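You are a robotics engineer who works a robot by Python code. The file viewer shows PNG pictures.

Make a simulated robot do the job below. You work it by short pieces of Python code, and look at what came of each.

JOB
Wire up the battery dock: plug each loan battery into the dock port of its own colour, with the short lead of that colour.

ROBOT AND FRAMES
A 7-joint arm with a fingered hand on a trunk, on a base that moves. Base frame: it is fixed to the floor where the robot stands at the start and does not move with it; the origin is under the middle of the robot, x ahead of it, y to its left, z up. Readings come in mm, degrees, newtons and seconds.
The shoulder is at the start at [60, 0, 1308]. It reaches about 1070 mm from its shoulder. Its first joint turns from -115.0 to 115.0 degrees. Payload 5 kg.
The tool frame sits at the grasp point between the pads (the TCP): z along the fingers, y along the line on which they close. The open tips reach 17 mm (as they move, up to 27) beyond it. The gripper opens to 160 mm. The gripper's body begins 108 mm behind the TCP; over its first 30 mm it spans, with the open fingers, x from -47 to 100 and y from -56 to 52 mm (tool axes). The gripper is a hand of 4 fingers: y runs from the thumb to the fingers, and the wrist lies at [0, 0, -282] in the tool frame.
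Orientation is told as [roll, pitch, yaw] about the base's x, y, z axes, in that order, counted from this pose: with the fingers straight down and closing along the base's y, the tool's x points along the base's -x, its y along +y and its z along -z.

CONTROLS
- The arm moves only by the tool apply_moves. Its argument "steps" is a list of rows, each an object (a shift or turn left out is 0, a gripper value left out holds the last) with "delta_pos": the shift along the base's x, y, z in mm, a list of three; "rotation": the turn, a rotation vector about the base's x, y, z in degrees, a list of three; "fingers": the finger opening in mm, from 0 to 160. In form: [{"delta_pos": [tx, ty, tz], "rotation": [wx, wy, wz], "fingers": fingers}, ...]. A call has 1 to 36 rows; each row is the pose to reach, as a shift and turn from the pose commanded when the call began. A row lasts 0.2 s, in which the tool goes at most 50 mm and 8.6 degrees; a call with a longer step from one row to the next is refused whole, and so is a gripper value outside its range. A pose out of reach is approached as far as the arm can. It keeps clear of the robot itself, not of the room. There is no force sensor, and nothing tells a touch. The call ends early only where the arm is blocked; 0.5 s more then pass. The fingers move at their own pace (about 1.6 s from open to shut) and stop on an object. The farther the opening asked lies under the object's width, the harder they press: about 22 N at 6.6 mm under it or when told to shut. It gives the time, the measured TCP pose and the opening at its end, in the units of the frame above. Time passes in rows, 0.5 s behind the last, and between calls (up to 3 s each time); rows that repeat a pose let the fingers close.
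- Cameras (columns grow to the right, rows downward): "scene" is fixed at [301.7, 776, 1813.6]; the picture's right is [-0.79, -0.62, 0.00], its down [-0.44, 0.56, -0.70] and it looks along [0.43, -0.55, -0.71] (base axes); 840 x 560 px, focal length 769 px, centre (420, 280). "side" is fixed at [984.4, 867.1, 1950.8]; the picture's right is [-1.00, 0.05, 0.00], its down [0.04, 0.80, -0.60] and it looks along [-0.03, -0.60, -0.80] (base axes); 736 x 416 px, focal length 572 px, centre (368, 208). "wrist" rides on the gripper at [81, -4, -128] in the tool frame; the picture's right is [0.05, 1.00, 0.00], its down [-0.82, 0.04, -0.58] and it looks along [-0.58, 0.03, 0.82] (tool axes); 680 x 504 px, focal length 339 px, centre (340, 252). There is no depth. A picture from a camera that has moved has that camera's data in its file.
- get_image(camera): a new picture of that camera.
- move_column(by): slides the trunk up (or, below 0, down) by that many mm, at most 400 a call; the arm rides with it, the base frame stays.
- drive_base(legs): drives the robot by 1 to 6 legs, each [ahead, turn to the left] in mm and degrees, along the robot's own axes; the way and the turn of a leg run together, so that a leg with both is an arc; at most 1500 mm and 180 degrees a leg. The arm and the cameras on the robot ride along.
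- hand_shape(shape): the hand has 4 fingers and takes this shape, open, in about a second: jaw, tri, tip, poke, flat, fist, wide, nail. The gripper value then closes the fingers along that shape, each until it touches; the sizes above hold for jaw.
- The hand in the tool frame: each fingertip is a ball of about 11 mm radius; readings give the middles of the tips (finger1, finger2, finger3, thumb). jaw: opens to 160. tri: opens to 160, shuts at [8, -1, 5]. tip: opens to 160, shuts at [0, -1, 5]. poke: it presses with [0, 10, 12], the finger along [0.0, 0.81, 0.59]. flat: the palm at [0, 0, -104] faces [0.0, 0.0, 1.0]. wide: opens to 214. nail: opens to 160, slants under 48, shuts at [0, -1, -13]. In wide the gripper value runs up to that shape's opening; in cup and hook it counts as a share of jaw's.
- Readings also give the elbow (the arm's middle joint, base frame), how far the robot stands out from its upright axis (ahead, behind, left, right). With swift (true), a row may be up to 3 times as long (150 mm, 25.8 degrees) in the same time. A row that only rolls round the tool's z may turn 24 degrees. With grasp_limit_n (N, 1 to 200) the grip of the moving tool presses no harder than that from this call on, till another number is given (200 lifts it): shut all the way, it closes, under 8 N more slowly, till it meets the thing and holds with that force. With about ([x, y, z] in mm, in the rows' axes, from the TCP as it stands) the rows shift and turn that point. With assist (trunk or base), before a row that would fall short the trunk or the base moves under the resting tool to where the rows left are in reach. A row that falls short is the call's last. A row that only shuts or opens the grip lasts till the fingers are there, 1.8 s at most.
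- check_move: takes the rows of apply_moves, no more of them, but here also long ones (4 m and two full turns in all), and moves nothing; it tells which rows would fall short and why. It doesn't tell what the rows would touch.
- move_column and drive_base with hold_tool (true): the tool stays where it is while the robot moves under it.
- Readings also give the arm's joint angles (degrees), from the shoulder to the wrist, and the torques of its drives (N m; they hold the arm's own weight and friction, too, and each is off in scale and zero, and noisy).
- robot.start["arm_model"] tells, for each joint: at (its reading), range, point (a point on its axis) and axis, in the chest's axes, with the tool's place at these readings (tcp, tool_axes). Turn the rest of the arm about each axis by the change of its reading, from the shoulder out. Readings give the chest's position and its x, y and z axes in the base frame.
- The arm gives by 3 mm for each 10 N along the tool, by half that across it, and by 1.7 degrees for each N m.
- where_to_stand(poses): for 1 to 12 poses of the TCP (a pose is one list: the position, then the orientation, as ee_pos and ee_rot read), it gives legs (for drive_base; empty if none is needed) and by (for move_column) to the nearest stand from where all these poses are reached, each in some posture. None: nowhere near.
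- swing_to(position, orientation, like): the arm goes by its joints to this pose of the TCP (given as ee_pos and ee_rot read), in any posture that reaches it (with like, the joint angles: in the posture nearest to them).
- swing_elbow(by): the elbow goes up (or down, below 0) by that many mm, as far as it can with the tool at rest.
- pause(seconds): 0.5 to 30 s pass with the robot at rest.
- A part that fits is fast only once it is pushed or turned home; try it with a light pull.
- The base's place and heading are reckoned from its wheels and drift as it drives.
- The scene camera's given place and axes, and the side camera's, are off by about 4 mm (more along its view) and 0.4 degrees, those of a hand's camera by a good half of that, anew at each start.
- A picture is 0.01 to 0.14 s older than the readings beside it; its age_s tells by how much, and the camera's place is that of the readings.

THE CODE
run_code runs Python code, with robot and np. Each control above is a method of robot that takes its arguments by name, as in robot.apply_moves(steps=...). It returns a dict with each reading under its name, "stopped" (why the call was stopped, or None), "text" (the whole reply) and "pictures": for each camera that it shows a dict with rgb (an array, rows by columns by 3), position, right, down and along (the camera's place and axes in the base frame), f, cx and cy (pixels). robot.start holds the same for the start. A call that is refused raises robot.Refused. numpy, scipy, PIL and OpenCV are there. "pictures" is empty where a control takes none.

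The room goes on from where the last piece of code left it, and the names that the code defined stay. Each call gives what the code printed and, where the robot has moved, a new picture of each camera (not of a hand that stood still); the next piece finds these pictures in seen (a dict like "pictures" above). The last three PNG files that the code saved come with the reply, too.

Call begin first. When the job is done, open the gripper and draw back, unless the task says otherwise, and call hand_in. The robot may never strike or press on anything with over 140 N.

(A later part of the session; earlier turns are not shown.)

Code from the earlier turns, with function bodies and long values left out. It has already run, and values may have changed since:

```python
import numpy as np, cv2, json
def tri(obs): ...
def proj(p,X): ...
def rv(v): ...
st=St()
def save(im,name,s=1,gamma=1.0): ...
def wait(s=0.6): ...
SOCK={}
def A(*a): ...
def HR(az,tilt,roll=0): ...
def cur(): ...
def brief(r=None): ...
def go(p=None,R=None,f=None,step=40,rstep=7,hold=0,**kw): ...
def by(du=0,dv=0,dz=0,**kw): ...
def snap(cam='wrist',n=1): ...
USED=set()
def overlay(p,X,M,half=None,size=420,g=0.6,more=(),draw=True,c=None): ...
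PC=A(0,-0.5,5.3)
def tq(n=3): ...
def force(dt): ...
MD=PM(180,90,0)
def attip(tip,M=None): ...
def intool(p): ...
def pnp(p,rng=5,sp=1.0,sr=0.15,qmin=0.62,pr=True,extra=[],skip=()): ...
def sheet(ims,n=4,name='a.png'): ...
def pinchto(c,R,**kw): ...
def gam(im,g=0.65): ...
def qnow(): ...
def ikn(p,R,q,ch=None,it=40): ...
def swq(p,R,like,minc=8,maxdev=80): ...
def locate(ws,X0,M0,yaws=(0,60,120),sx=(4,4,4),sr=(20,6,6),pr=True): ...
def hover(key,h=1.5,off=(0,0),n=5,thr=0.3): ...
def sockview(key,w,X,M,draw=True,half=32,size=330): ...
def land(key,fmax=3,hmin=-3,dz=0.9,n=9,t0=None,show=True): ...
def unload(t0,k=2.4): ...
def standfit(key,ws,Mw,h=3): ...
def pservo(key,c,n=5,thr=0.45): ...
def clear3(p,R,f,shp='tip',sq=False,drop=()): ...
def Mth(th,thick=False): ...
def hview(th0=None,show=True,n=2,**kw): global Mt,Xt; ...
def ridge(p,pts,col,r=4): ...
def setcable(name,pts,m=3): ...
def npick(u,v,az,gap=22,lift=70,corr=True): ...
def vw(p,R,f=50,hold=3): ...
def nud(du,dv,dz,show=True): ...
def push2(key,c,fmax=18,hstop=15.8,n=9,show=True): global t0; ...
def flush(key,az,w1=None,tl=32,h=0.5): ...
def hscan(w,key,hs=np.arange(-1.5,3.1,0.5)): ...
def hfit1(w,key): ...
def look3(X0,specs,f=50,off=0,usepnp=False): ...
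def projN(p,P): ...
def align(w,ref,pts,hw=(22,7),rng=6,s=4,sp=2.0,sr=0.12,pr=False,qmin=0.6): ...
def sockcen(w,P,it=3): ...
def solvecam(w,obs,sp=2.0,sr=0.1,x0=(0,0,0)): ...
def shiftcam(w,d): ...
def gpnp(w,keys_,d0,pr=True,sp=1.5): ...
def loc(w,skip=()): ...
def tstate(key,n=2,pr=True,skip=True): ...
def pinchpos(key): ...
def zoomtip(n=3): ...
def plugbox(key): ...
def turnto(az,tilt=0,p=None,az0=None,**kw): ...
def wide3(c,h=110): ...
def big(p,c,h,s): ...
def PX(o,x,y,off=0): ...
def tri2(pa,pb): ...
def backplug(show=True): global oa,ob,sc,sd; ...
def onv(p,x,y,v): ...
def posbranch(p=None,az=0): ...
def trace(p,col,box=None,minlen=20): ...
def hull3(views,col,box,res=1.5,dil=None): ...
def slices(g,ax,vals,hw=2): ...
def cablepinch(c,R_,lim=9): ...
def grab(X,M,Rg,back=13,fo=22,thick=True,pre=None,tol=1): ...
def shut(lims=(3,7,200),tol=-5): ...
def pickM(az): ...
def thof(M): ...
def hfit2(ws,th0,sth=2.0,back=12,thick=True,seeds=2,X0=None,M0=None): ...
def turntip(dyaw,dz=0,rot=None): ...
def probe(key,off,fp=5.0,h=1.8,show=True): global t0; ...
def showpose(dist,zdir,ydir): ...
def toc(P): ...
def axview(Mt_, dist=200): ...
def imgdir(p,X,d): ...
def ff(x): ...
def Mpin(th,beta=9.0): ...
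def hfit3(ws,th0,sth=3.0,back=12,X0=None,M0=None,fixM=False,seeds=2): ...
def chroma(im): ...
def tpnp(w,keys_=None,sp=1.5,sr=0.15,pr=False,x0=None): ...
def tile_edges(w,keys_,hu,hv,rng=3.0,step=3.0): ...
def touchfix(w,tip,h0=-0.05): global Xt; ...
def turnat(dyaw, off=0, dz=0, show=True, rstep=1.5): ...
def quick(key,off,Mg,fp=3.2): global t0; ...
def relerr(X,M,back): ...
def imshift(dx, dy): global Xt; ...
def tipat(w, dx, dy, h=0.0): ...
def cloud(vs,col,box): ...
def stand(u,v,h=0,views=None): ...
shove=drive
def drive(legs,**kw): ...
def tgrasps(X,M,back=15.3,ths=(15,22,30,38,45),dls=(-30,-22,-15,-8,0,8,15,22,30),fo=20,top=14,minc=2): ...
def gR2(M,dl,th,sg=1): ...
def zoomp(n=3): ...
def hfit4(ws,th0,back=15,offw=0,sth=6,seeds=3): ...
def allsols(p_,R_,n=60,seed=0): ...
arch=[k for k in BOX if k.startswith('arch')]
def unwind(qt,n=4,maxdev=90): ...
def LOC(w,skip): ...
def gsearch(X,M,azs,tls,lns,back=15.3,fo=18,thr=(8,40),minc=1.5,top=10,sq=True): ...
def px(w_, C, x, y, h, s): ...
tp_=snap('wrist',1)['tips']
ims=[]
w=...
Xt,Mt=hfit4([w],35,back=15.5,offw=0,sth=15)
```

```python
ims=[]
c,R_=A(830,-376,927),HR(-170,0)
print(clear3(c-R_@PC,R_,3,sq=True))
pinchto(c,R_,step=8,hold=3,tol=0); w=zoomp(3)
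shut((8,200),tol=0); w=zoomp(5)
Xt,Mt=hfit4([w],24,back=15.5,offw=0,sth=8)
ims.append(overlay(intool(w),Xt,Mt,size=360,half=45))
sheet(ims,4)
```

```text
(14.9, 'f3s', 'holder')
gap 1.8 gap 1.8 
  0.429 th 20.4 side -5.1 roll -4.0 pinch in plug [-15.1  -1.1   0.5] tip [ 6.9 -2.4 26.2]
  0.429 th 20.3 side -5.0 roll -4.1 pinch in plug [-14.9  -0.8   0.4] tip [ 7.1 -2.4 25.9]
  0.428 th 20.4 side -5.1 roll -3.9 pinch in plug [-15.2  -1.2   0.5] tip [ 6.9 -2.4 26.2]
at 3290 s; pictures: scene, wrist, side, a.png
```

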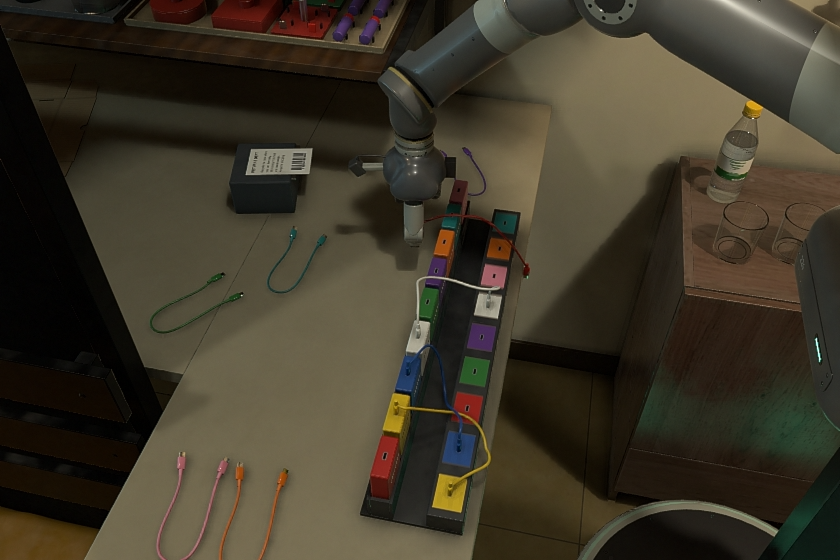

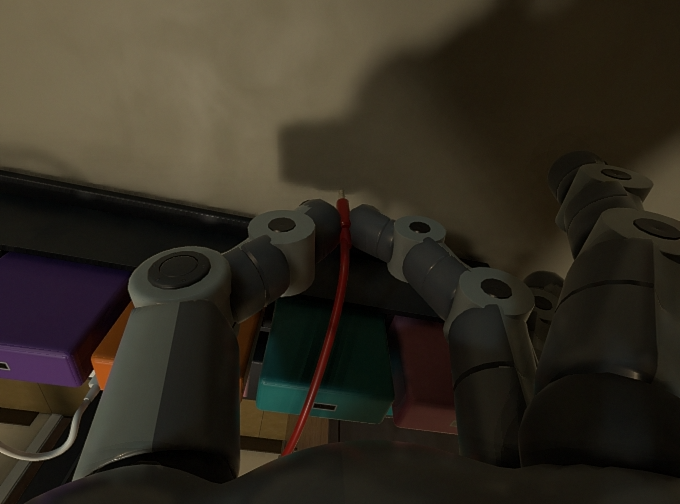

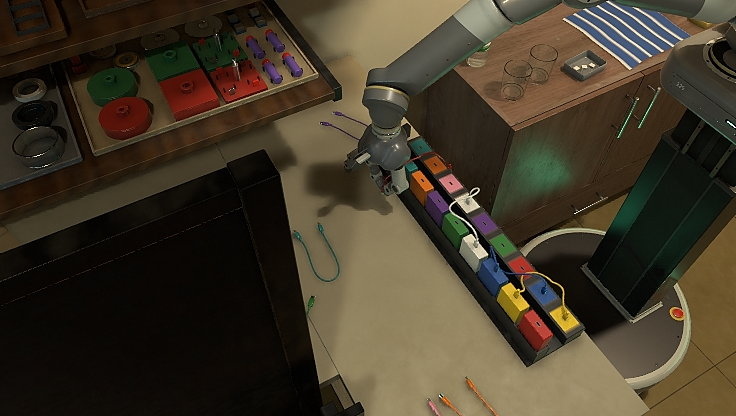

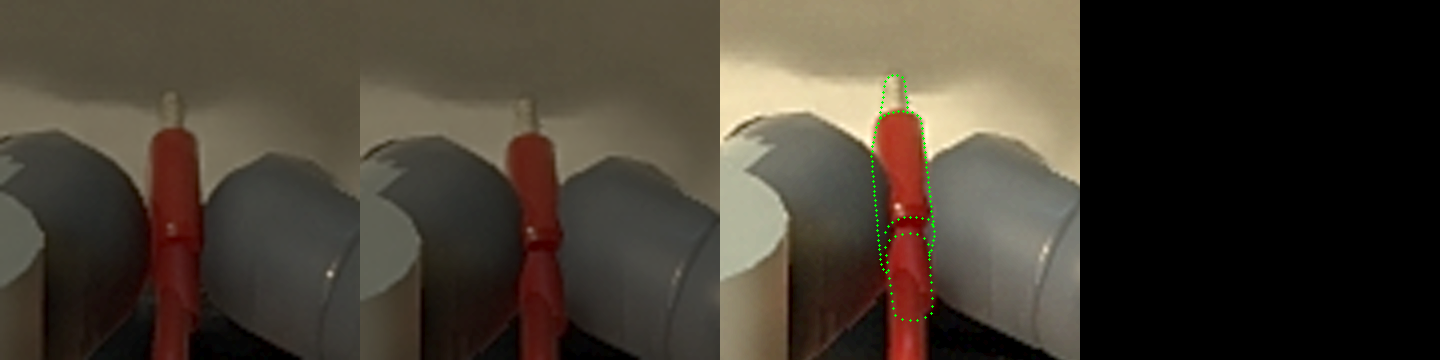

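```python
key='Pred'; sk=SOCK[key]; LOC=None
by(3,0,70,step=15,tol=1); go(A(790,-365,1090),HR(-175,0),step=25); go(A(700,-330,1190),HR(-178,0),step=30); go(A(600,-260,1200),HR(-185,5),step=30,hold=2); wa=snap('wrist',4)
turnto(-268,20,p=(590,-70,1150)); wait(1); wb=snap('wrist',4); brief()
Xt,Mt=hfit4([wa,wb],20,back=15.3,offw=0,sth=4)
MP=pickM(90); ML=rv([0,-3,0])@MP
for d in (0,4.5):
    p_,R_=attip(sk+A(0,0,-d),ML); q,e=ikn(p_,R_,qnow()); print(d,clear3(p_,R_,1,sq=True),clear3(p_,R_,1,sq=True,drop=['bar']),np.round(q),round(e,3))
p_,R_=attip(sk+A(0,0,40),ML)
go(A(590,-49,1020),R_,step=25); go(A(640,-50,995),R_,step=15,ign=arch); go(p_,R_,step=12,ign=arch,hold=2); brief()
wc=snap('wrist',4)
ims=[overlay(intool(w),Xt,Mt,size=400,half=40) for w in (wa,wb,wc)]+[overlay(intool(w),Xt,Mt,size=400,half=40,draw=False) for w in (wa,wb,wc)]
sheet(ims,3)
```

```text
every row is in reach
t 3301.6 at [ 590.1  -69.1 1149.3] err [ 0.1  0.9 -0.7] rerr [0.1 0.  0.1] gap 1.8 q [ -1  15 -15 133  21  51 123] elb [ 365.  -88. 1724.] 
  0.448 th 20.3 side -5.6 roll -3.5 pinch in plug [-14.3   0.2   0.3] tip [ 7.8 -2.6 25. ]
  0.448 th 20.3 side -5.8 roll -3.5 pinch in plug [-14.6  -0.1   0.3] tip [ 7.7 -2.6 25.3]
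  0.448 th 20.3 side -5.5 roll -3.7 pinch in plug [-14.8  -0.3   0.3] tip [ 7.5 -2.6 25.5]
0 (3.6, 'thnail', 'bar') (7.4, 'th', 'bats') [  1.  52.  -7. 111.  39.  39. 115.] 0.0
4.5 (-0.9, 'thnail', 'bar') (4.5, 'th', 'bats') [  2.  52.  -7. 111.  40.  39. 115.] 0.0
t 3307.3 at [685.7 -49.4 983.7] err [-1.   1.   0.1] rerr [ 0.  -0.   0.1] gap 1.8 q [  0  46  -9 113  35  43 118] elb [ 535.  -87. 1601.]
at 3308 s; pictures: scene, wrist, side, a.png
```

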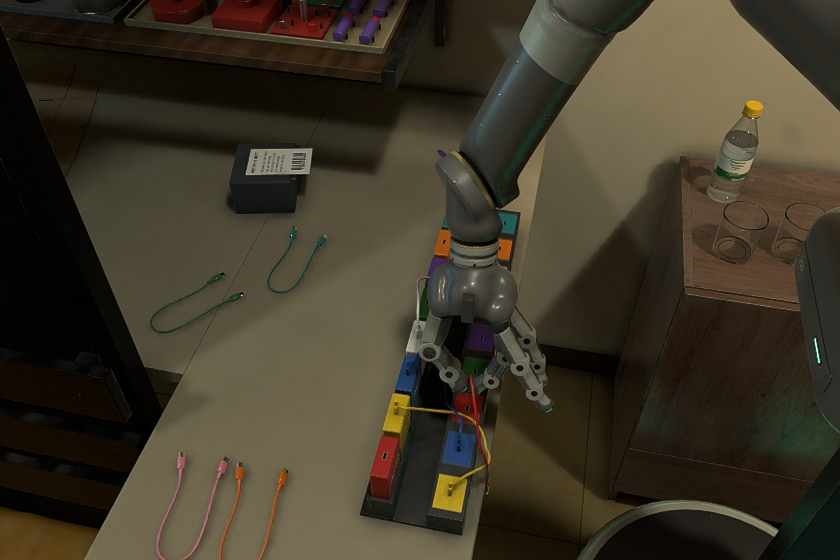

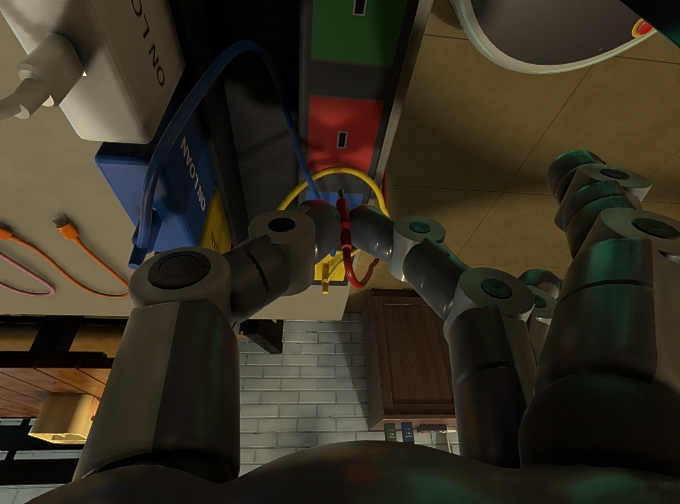

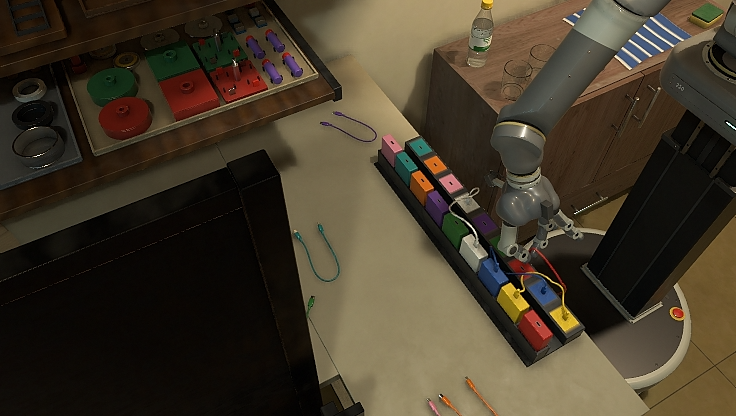

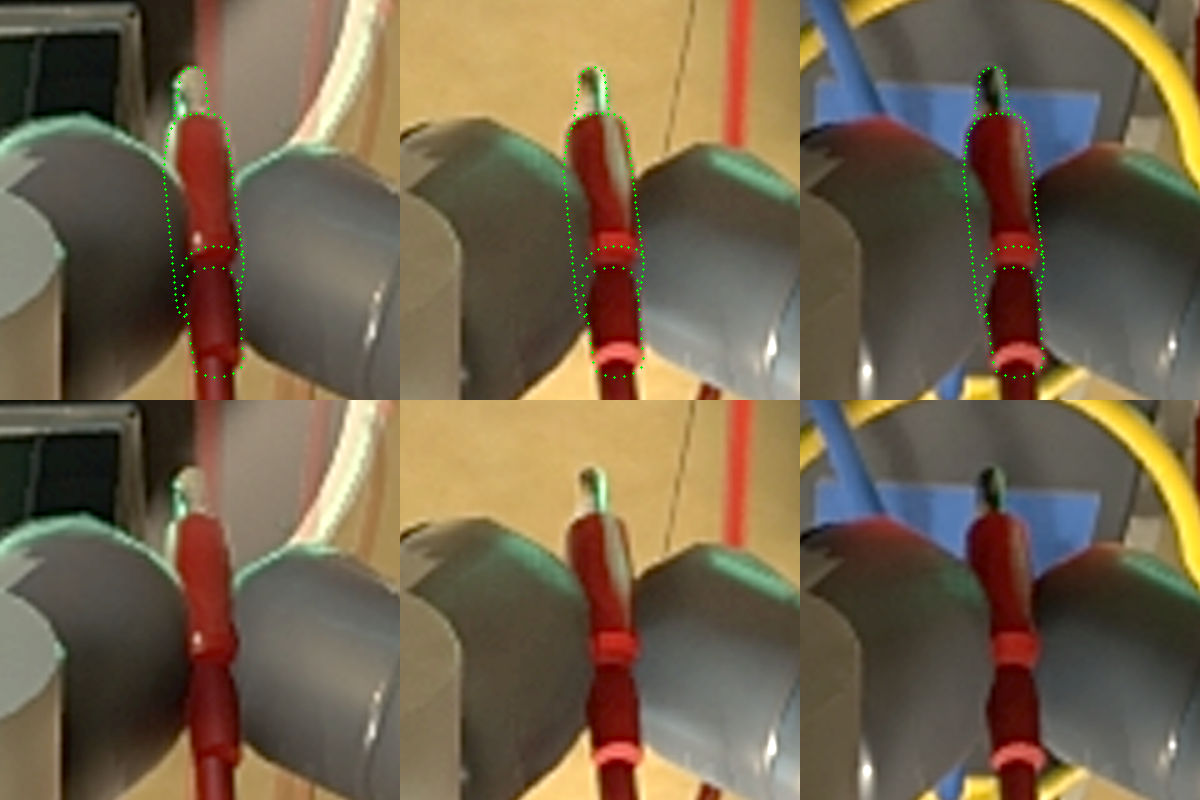

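```python
w1=tpnp(wc,pr=True,sp=3); d0=w1['dx'][:3]
def LOC(w,skip): return tpnp(w,x0=d0,sp=3)
p_,R_=attip(sk+A(0,0,11)-d0,ML); go(p_,R_,step=8,hold=2,tol=-10)
w,X,M,tip=hover(key,h=3.0,n=6,thr=0.35)
ims=[sockview(key,w,X,M,True)]
w,X,M,tip,F,t0=land(key,fmax=2.5,hmin=-2.5,dz=0.8,n=9)
ims.append(sockview(key,w,X,M,True))
sheet(ims,4)
```

```text
tpnp [ 0.61 -0.6  -1.25 -0.04  0.02  0.05] 47 rms 0.07
  tip [ 1.99  1.91 12.62]  lean [-3.1  0. ] yaw -0.1 pinch h 33.8 n 115
  tip [-0.17 -0.82  3.39]  lean [-3. -0.] yaw -0.1 pinch h 24.6 n 106
  tip [-0.12  0.08  2.89]  lean [-3.1  0. ] yaw -0.1 pinch h 24.1 n 103
F [ 0.1 -0.1 -0.5]  tip [-0.08  0.08  2.85]  lean [-3.1  0. ] yaw -0.1 pinch h 24.1 n 117
F [0.3 0.1 0.8]  tip [0.08 0.2  1.35]  lean [-3.1  0.1] yaw -0.1 pinch h 22.6 n 119
F [0.3 0.2 1.3]  tip [0.14 0.2  0.63]  lean [-3.2  0. ] yaw -0.1 pinch h 21.8 n 119
F [0.4 0.  2.4]  tip [0.21 0.11 0.35]  lean [-3.2  0. ] yaw -0.1 pinch h 21.6 n 112
F [0.2 0.  4.8]  tip [ 0.29 -0.1   0.02]  lean [-3.1  0. ] yaw -0.1 pinch h 21.2 n 117
at 3321 s; pictures: scene, wrist, side, a.png
```

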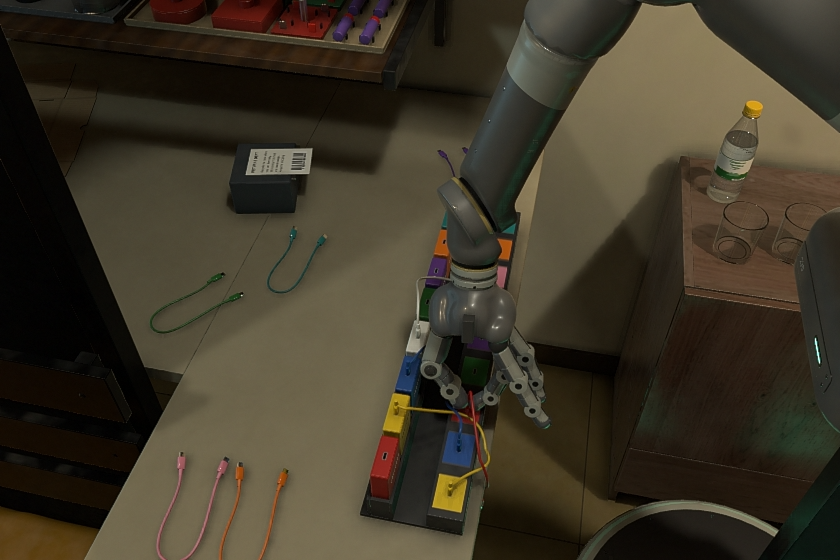

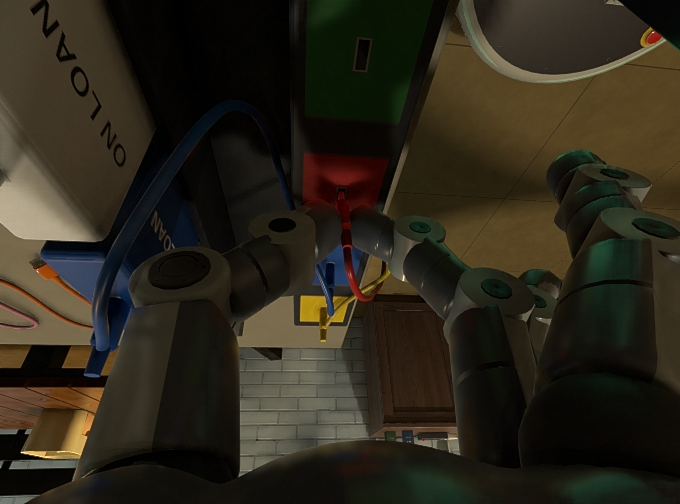

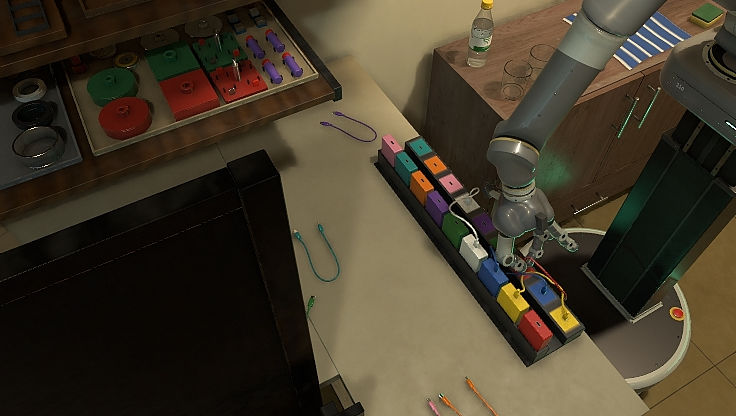

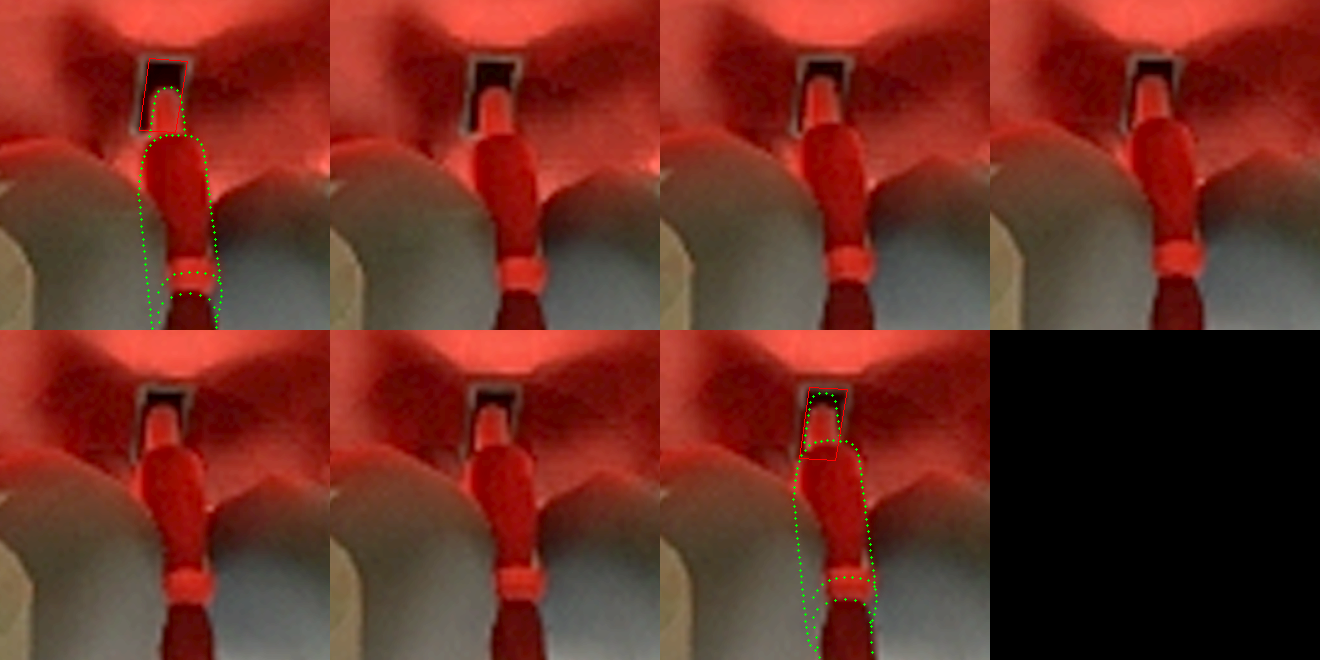

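```python
by(0,0,5,tol=-10,hold=1)
w,X,M,tip=tstate(key); touchfix(w,A(0,0,1.15))
w,X,M,tip=hover(key,h=1.6,n=6,thr=0.3)
ims=[sockview(key,w,X,M,True)]
w,X,M,tip,F,t0=land(key,fmax=3.5,hmin=-2.5,dz=0.8,n=8)
ims.append(sockview(key,w,X,M,True))
sheet(ims,4)
```

```text
tip [-0.05  0.03  3.6 ]  lean [-3.1  0. ] yaw -0.1 pinch h 24.8 n 110
rayshift 1.72 pinch in plug [-15.5  -1.3   0.1]
  tip [-0.23  1.3   2.38]  lean [-3.1  0. ] yaw -0.1 pinch h 24.8 n 115
  tip [-0.32  1.12  1.09]  lean [-3.1 -0. ] yaw -0.1 pinch h 23.5 n 82
  tip [ 0.24 -0.84  1.91]  lean [-3.1 -0. ] yaw -0.1 pinch h 24.3 n 108
  tip [ 0.53 -0.31  1.42]  lean [-3.1 -0. ] yaw -0.1 pinch h 23.8 n 104
  tip [0.38 0.78 1.43]  lean [-3.  0.] yaw -0.1 pinch h 23.8 n 115
  tip [-0.44  0.42  1.39]  lean [-3.1 -0. ] yaw -0.1 pinch h 23.8 n 108
F [ 0.2 -0.1 -0. ]  tip [ 0.04 -0.67  1.69]  lean [-3.1  0. ] yaw -0.1 pinch h 24.1 n 116
F [ 0.1 -0.1 -0. ]  tip [ 0.06 -0.64  1.68]  lean [-3.1  0. ] yaw -0.1 pinch h 24.1 n 119
F [-0.1  0.  -0.1]  tip [ 0.08 -0.7   0.68]  lean [-3.2  0. ] yaw -0.1 pinch h 23.1 n 114
F [0.1 0.2 0.3]  tip [ 0.07 -0.63 -0.24]  lean [-3.  0.] yaw -0.1 pinch h 22.2 n 111
F [-0.1 -0.   0.9]  tip [ 0.06 -0.64 -0.22]  lean [-3.  0.] yaw -0.1 pinch h 22.2 n 114
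F [-0.2  0.1  3.2]  tip [ 0.08 -0.42 -0.96]  lean [-3.1  0. ] yaw -0.1 pinch h 21.5 n 120
F [0.1 0.6 4.6]  tip [ 0.12 -0.21 -1.27]  lean [-3.1 -0. ] yaw -0.1 pinch h 21.1 n 119
at 3341 s; pictures: scene, wrist, side, a.png
```

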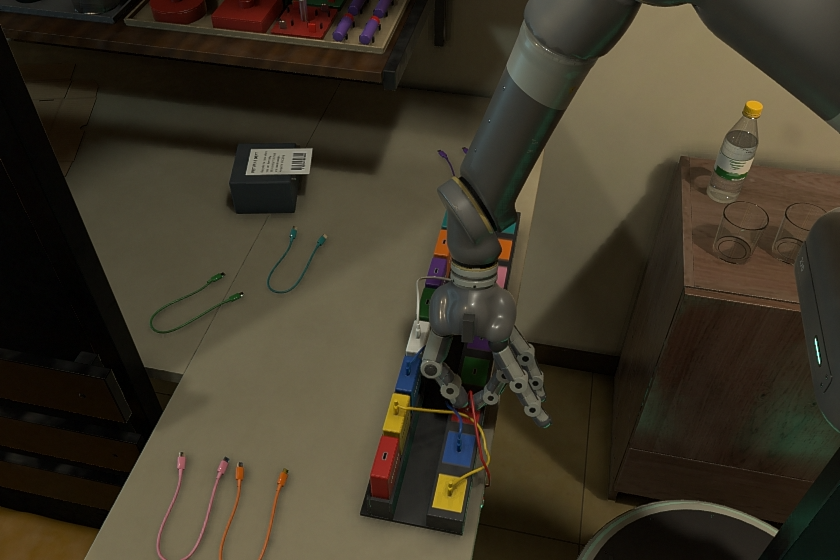

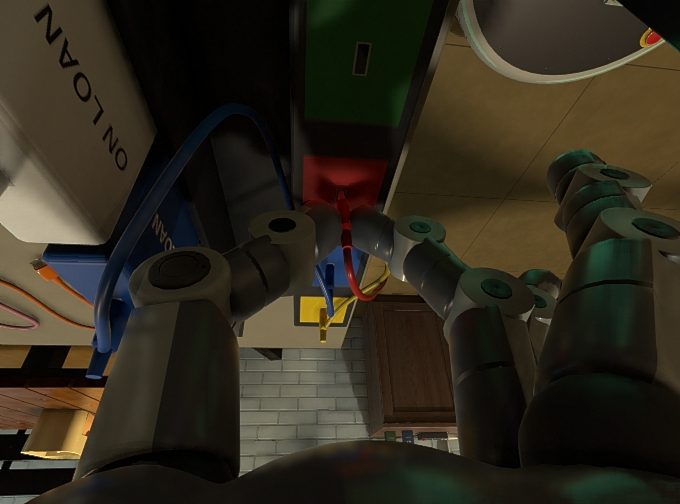

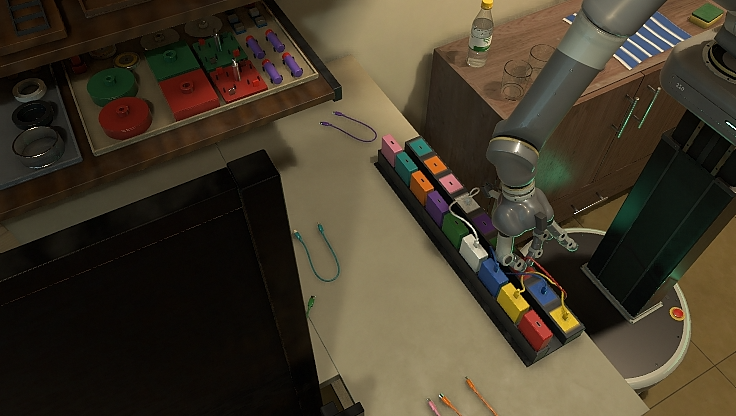

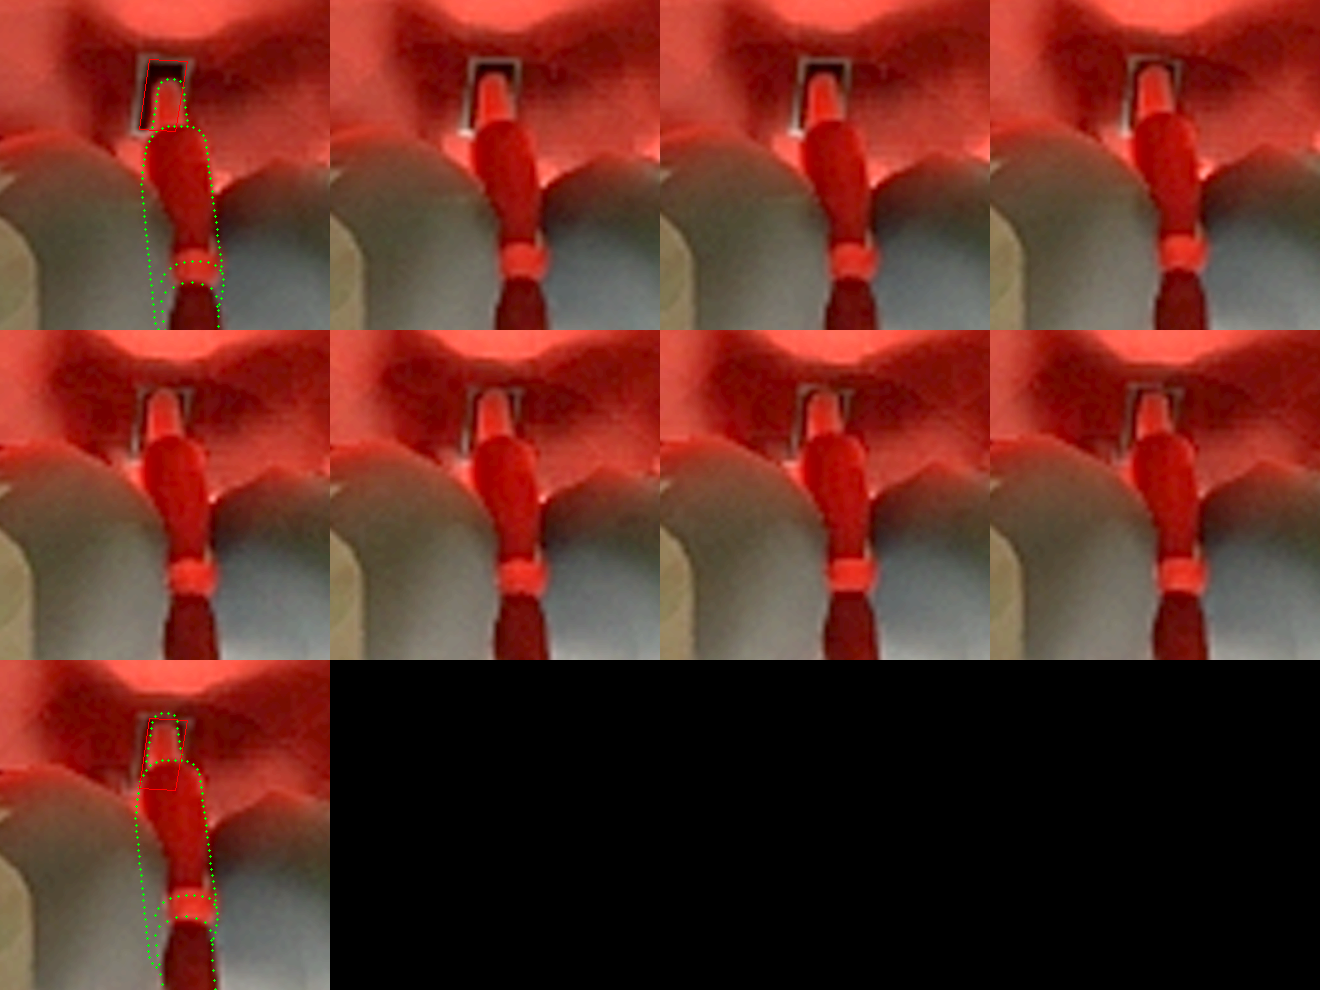

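```python
ims=[]
tip=shove(tip,n=4,fmax=9,tgt=(0.3,0.2))
sheet(ims,3)
```

```text
cmd 0.07 0.16 -1.0 F [0.1 0.9 6.8]  tip [ 0.16  0.33 -1.82]  lean [-3.1 -0.1] yaw -0.1 pinch h 20.6 n 107
cmd 0.06 -0.05 -1.0 F [0.1 0.1 6.5]  tip [ 0.05  0.03 -2.76]  lean [-3.2 -0. ] yaw -0.1 pinch h 19.7 n 111
cmd 0.1 0.07 -1.0 F [0.  0.2 7.6]  tip [ 0.05  0.   -3.54]  lean [-3.2 -0. ] yaw -0.1 pinch h 18.9 n 118
cmd 0.1 0.08 -1.0 F [-0.5  0.3  9.3]  tip [ 0.21 -0.01 -4.45]  lean [-3.2 -0.1] yaw -0.1 pinch h 18.0 n 113
at 3348 s; pictures: scene, wrist, side, a.png
```

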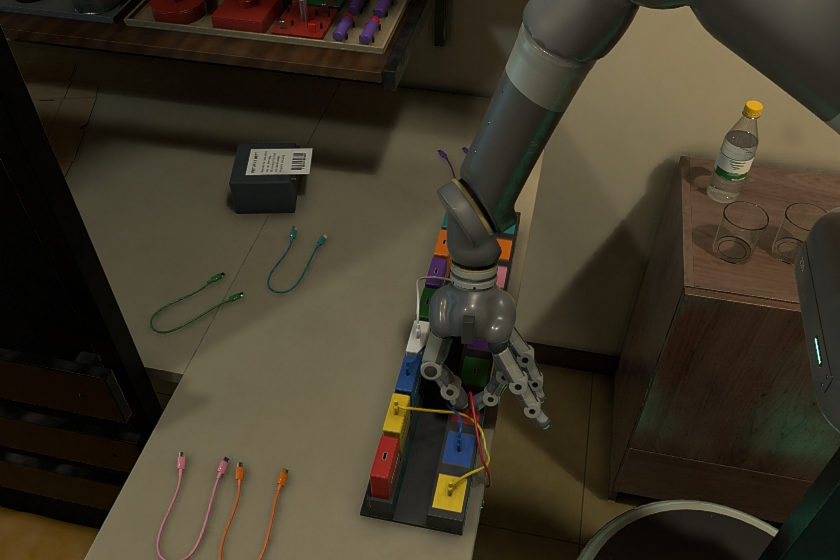

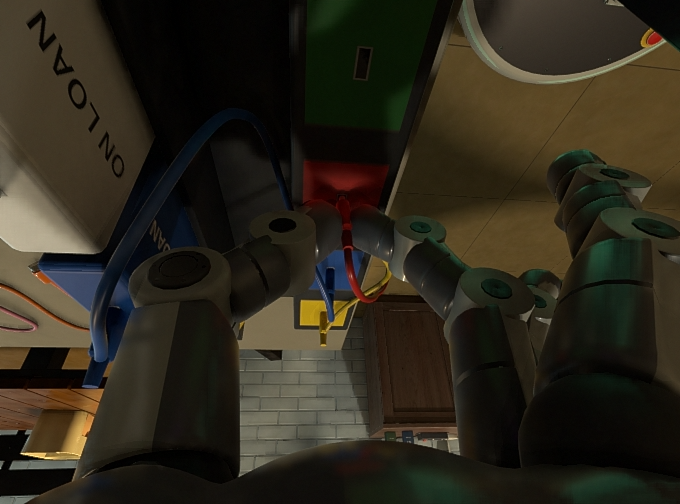

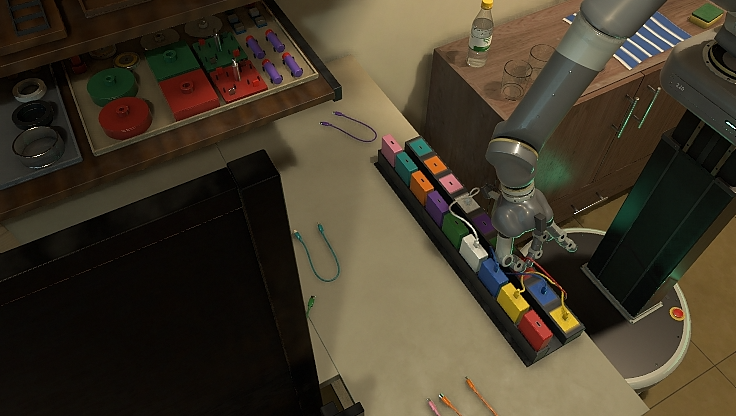

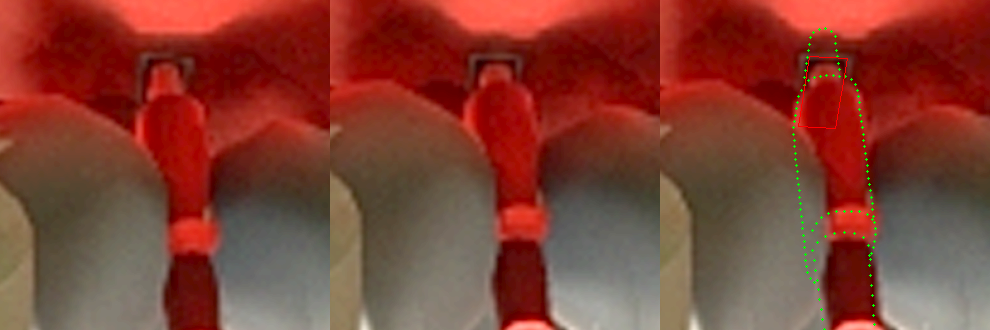

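```python
def push3(key,c,fmax=16.5,hstop=16.8,n=13):
    global t0
    pservo(key,c,n=4,thr=0.5); t0=tq(3)
    go(f=0,hold=4,tol=-15,grasp_limit_n=6); go(f=0,hold=3,tol=-15,grasp_limit_n=200)
    w,pc=pinchpos(key); print('shut',np.round(pc,1),st.r['finger_gap']); ims.append(sockview(key,w,SOCK[key],MD,False,half=40))
    for i in range(n):
        lat=np.clip((np.array(c[:2])*0.5-pc[:2])*0.4,-0.4,0.4)
        try: by(lat[0],lat[1],-1.8 if i<2 else -1.3,tol=-15,hold=3)
        except RuntimeError as e: print(e); break
        F=force(tq(3)-t0); w,pc=pinchpos(key); print(' F',np.round(F,1),'pinch',np.round(pc,1),st.r['finger_gap'])
        if F[2]>fmax or np.hypot(*(pc[:2]-c[:2]))>3.0 or pc[2]<hstop: break
    w,pc=pinchpos(key); ims.append(sockview(key,w,SOCK[key],MD,False,half=40))
    by(0,0,4,tol=-15,hold=1); unload(t0); go(f=18,hold=3,tol=-15)
    w=loc(snap('wrist',3),(key,)); ims.append(sockview(key,w,SOCK[key],MD,False,half=40))
    X1,M1=standfit(key,[w],pickM(90),h=0.5); ims.append(overlay(w,X1,M1,size=330,half=35)); return w
ims=[]
unload(t0); go(f=14,hold=3,tol=-15)
by(0,0,5,tol=-15)
Rp=rv([0,-2,0])@HR(88,16); print(clear3(sk+A(0,0,18)-Rp@PC,Rp,1,sq=True,drop=['bar']))
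pinchto(sk+A(0,0,25)-d0,Rp,f=14,tol=-15,hold=1)
w=LOC(snap('wrist',3),()); X1,M1=standfit(key,[w],MP,h=3); ims.append(overlay(w,X1,M1,size=330,half=35))
w1=push3(key,A(0,0,23.8))
sheet(ims,3)
```

```text
unloaded F [-0.1 -0.  -0.4]
(13.0, 'th', 'bats')
stand 0.60 X [-0.1  0.1  4.6] lean [-2.4 -1. ] yaw 6.5
pinch [ 0.06 -0.74 23.95]
shut [-0.4  0.5 23.4] 0.3
 F [-1.8  0.6  3.1] pinch [-0.3  0.4 23. ] 0.9
 F [-2.9  1.   8.3] pinch [-0.4 -0.  22.5] 0.9
 F [-3.6  0.5 10.7] pinch [-0.2  0.5 21.9] 1.0
 F [-4.4  1.  11.6] pinch [ 0.1  0.2 21.6] 1.0
 F [-4.3  0.7 12.8] pinch [ 0.1  0.7 21. ] 1.2
 F [-4.2  0.9 11.3] pinch [ 0.1  0.4 19.7] 1.2
 F [-3.2  0.5 10. ] pinch [-0.3  0.5 18.2] 1.2
 F [-2.7  1.8 11.8] pinch [-0.4  0.3 17.7] 1.2
 F [-4.   2.6 14.9] pinch [ 0.   0.6 17.2] 1.2
 F [-3.2  2.6 18. ] pinch [-0.1  0.7 16.9] 2.0
unloaded F [-3.2  1.6  0.6]
stand 0.56 X [ 0.  -0.1  1.5] lean [ 1.3 -3.9] yaw -5.1
at 3386 s; pictures: scene, wrist, side, a.png
```

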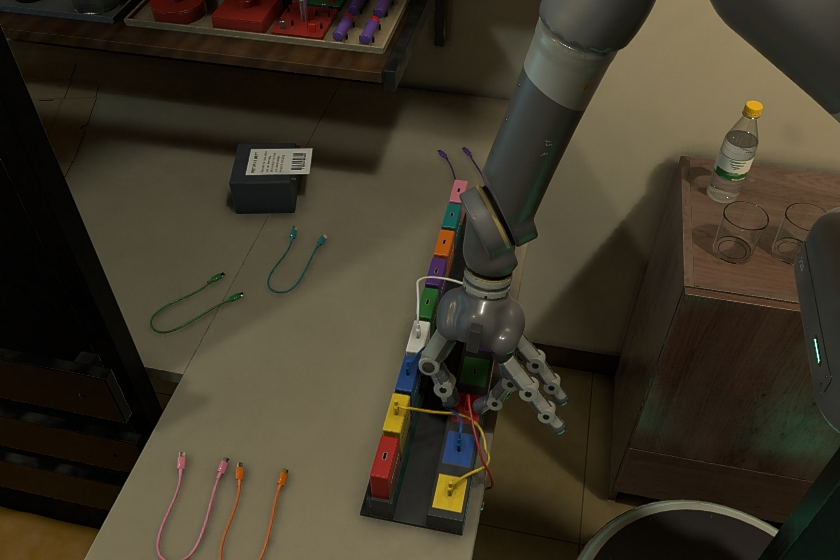

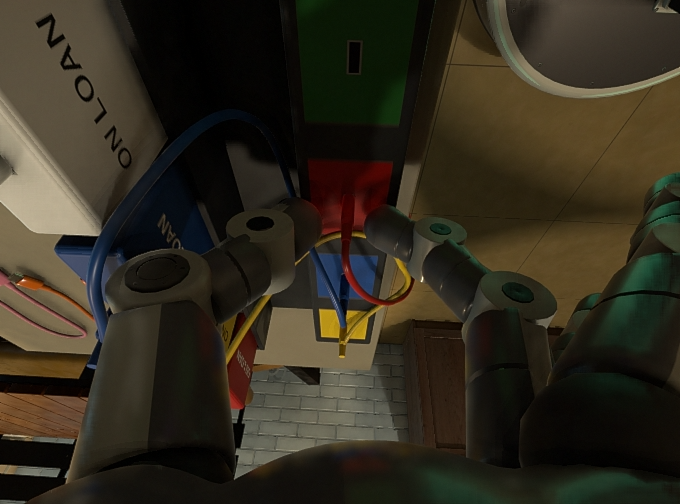

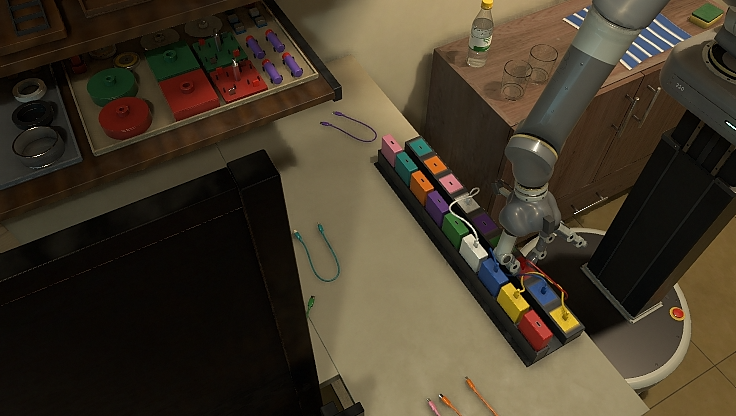

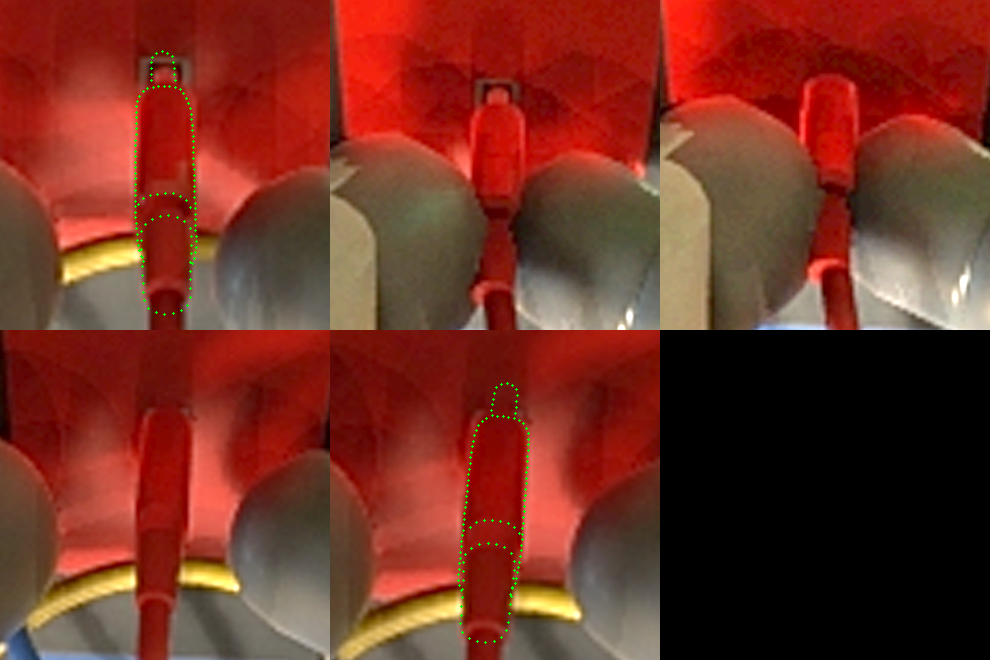

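```python
USED.add(key); plugbox(key); LOC=None
by(0,-15,40,tol=-15); by(-10,-20,70,ign=arch); go(f=40)
go(A(650,-90,1130),HR(-265,10)); turnto(-130,5,p=(650,-80,1130)); turnto(0,8,p=(630,-50,1060)); brief()
pinchto(sk+A(-45,0,70),HR(0,14),tol=0,hold=2); brief()
w2=pnp(snap('wrist',4),skip=(key,),pr=True)
X,M=standfit(key,[w2],MD,h=0.5)
ims=[overlay(w2,X,M,size=400,half=30),overlay(w2,sk,MD,size=400,half=30,draw=False)]
go(A(590,0,1010),HR(0,10),hold=2); wa=snap('wrist',3)
go(A(570,20,950),HR(0,12),hold=2); wb=snap('wrist',3); brief()
sheet(ims,2); save(gam(np.asarray(wa['rgb']),0.7),'b.png')
```

```text
every row is in reach
every row is in reach
every row is in reach
every row is in reach
t 3398.8 at [ 631.8  -50.1 1059.3] err [ 1.8 -0.1 -0.7] rerr [-0.1  0.2  0.1] gap 38.1 q [ 17  27  23 136 -48  18 -50] elb [ 427. -126. 1689.] 
t 3400.2 at [641.1 -50.5 992.5] err [-0.5 -1.9 -0.1] rerr [-0.2  0.3 -0.2] gap 38.1 q [-21  37 -16 137 -47 -12 -28] elb [ 477.    4. 1643.] 
pnp [ 1.86  1.49 -0.17  0.2  -0.06  0.05] n 2 good 2 med 0.05
stand 0.58 X [-0.8 -0.1  4.4] lean [-9.9 -0.5] yaw -5.4
t 3402.1 at [568.6  20.  949.9] err [-1.4 -0.  -0.1] rerr [-0.   0.  -0.2] gap 38.1 q [-42  45 -21 142 -26 -21 -26] elb [ 461.  109. 1607.]
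at 3402 s; pictures: scene, wrist, side, a.png, b.png
```

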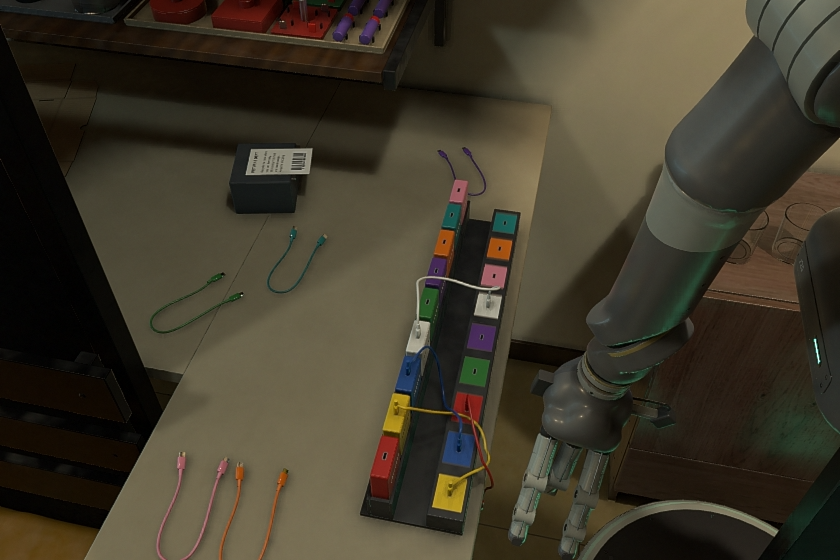

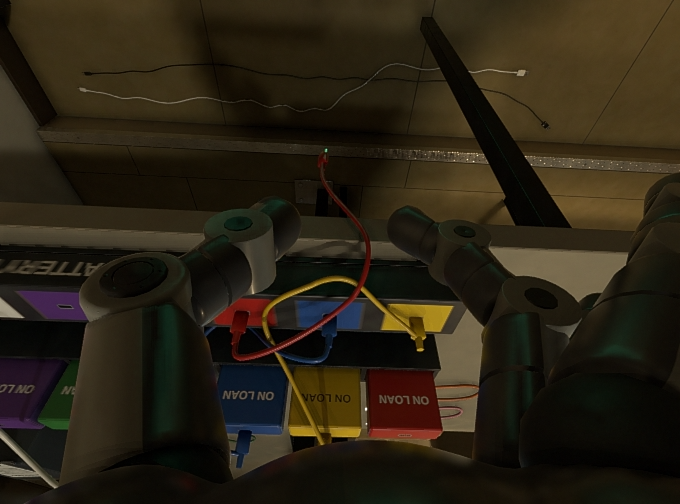

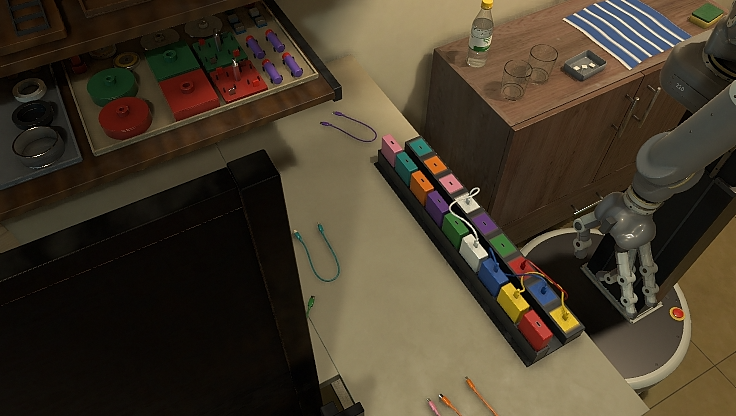

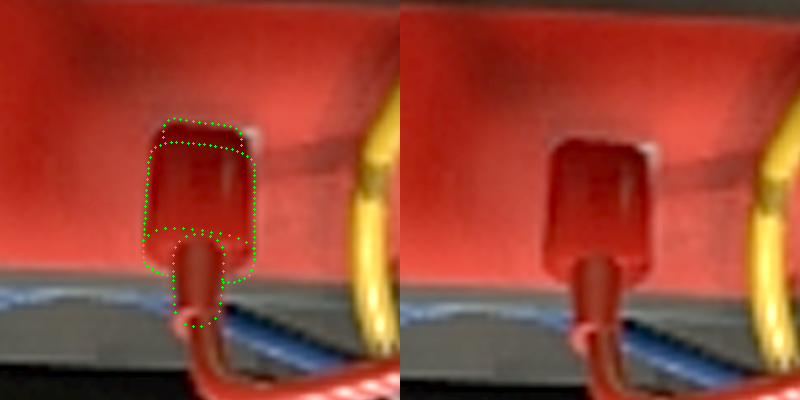

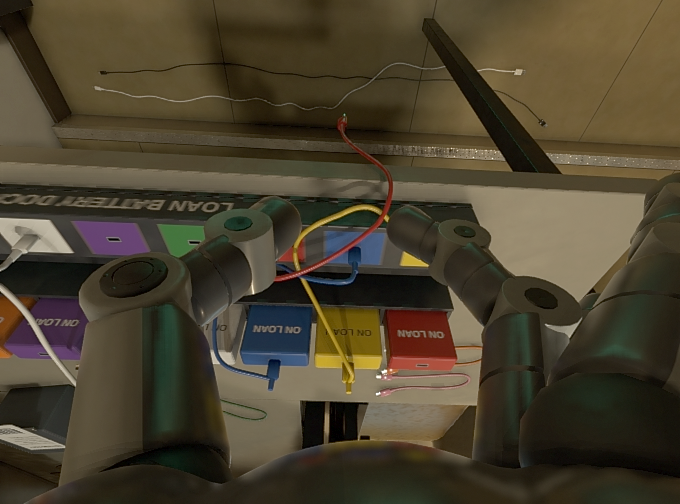

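```python
key='Bred'; sk=SOCK[key]
C,rs=tri([(wa,342,124),(wb,324,160)]); print(C,rs)
swq(A(565,10,850),HR(0,33),[-15,65,0,132,0,-55,-70],maxdev=120)
w=snap('wrist',2); print(np.round(proj(w,C)))
ws=look3(C,[(0,42,215),(25,42,220),(-22,42,220)],f=50)
brief()
ims=[big(w_,C,36,5)[0] for w_ in ws]
sheet(ims,3)
```

```text
[651.77   3.3  755.89] [0.72, 0.72]
path: hand (49.6, 'f3', 'table', np.float64(0.85)) arm (248.6, 18, 'bar') dev 33
t 3404.9 at [564.7  10.4 849.5] err [-0.3  0.4 -0.5] rerr [ 0.2  0.1 -0.2] gap 38.1 q [-17  73   6 139  38 -77 -62] elb [ 587.   34. 1439.] 
[331. 173.]
t 3409.9 at [591.7  28.1 778. ] err [ 0.6  1.7 -0.1] rerr [-0.   0.  -0.2] gap 48.9 q [-19  86  16 122  67 -87 -56] elb [ 591.   51. 1343.]
at 3410 s; pictures: scene, wrist, side, a.png
```

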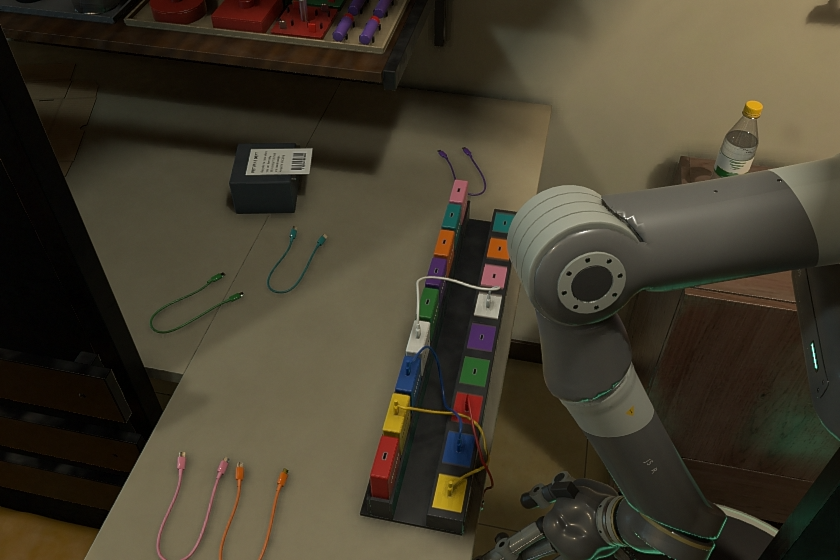

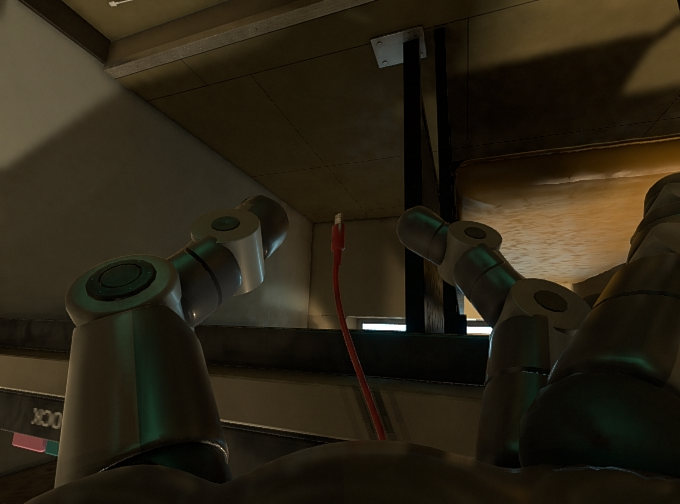

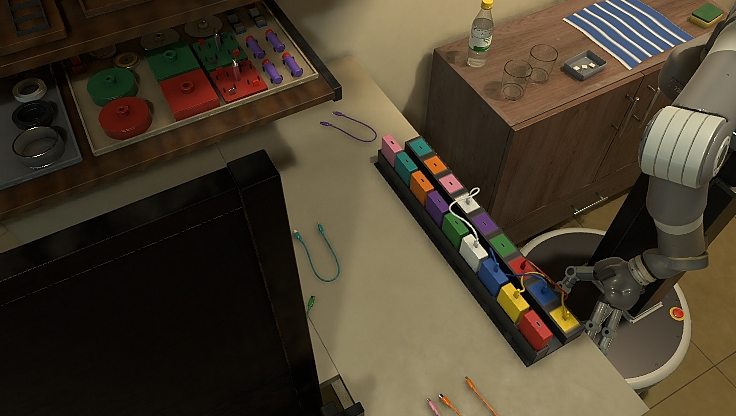

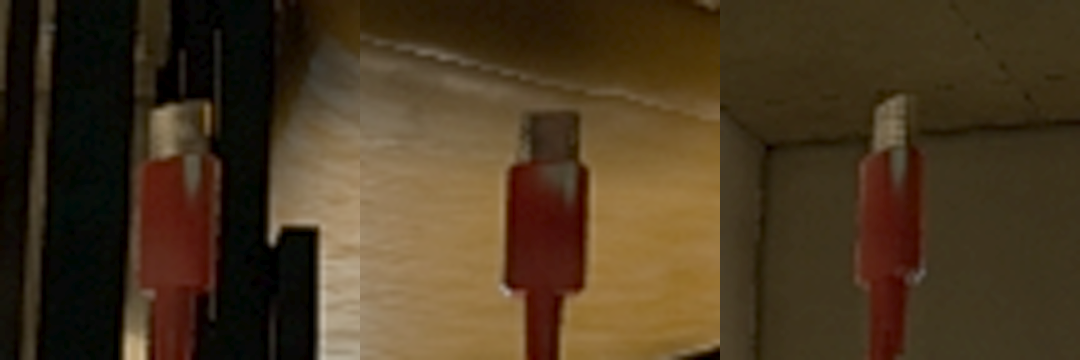

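```python
X,M,w2=locate(ws,C-A(0,0,8),MD)
ims=[overlay(w_,X,M,size=330,half=25) for w_ in w2]
sheet(ims,3)
Rs=gsearch(X,M,range(-70,-10,4),range(30,62,3),range(-12,13,4),thr=(25,56),top=12,minc=3)
```

```text
locate s 0.64 X [648.1   3.1 754.6] lean [3.3 0.4] yaw 44.6 ray res [0.25, 0.23, 0.46] alt yaw [' 44.6', ' 44.6']
at 3410 s; pictures: a.png
```

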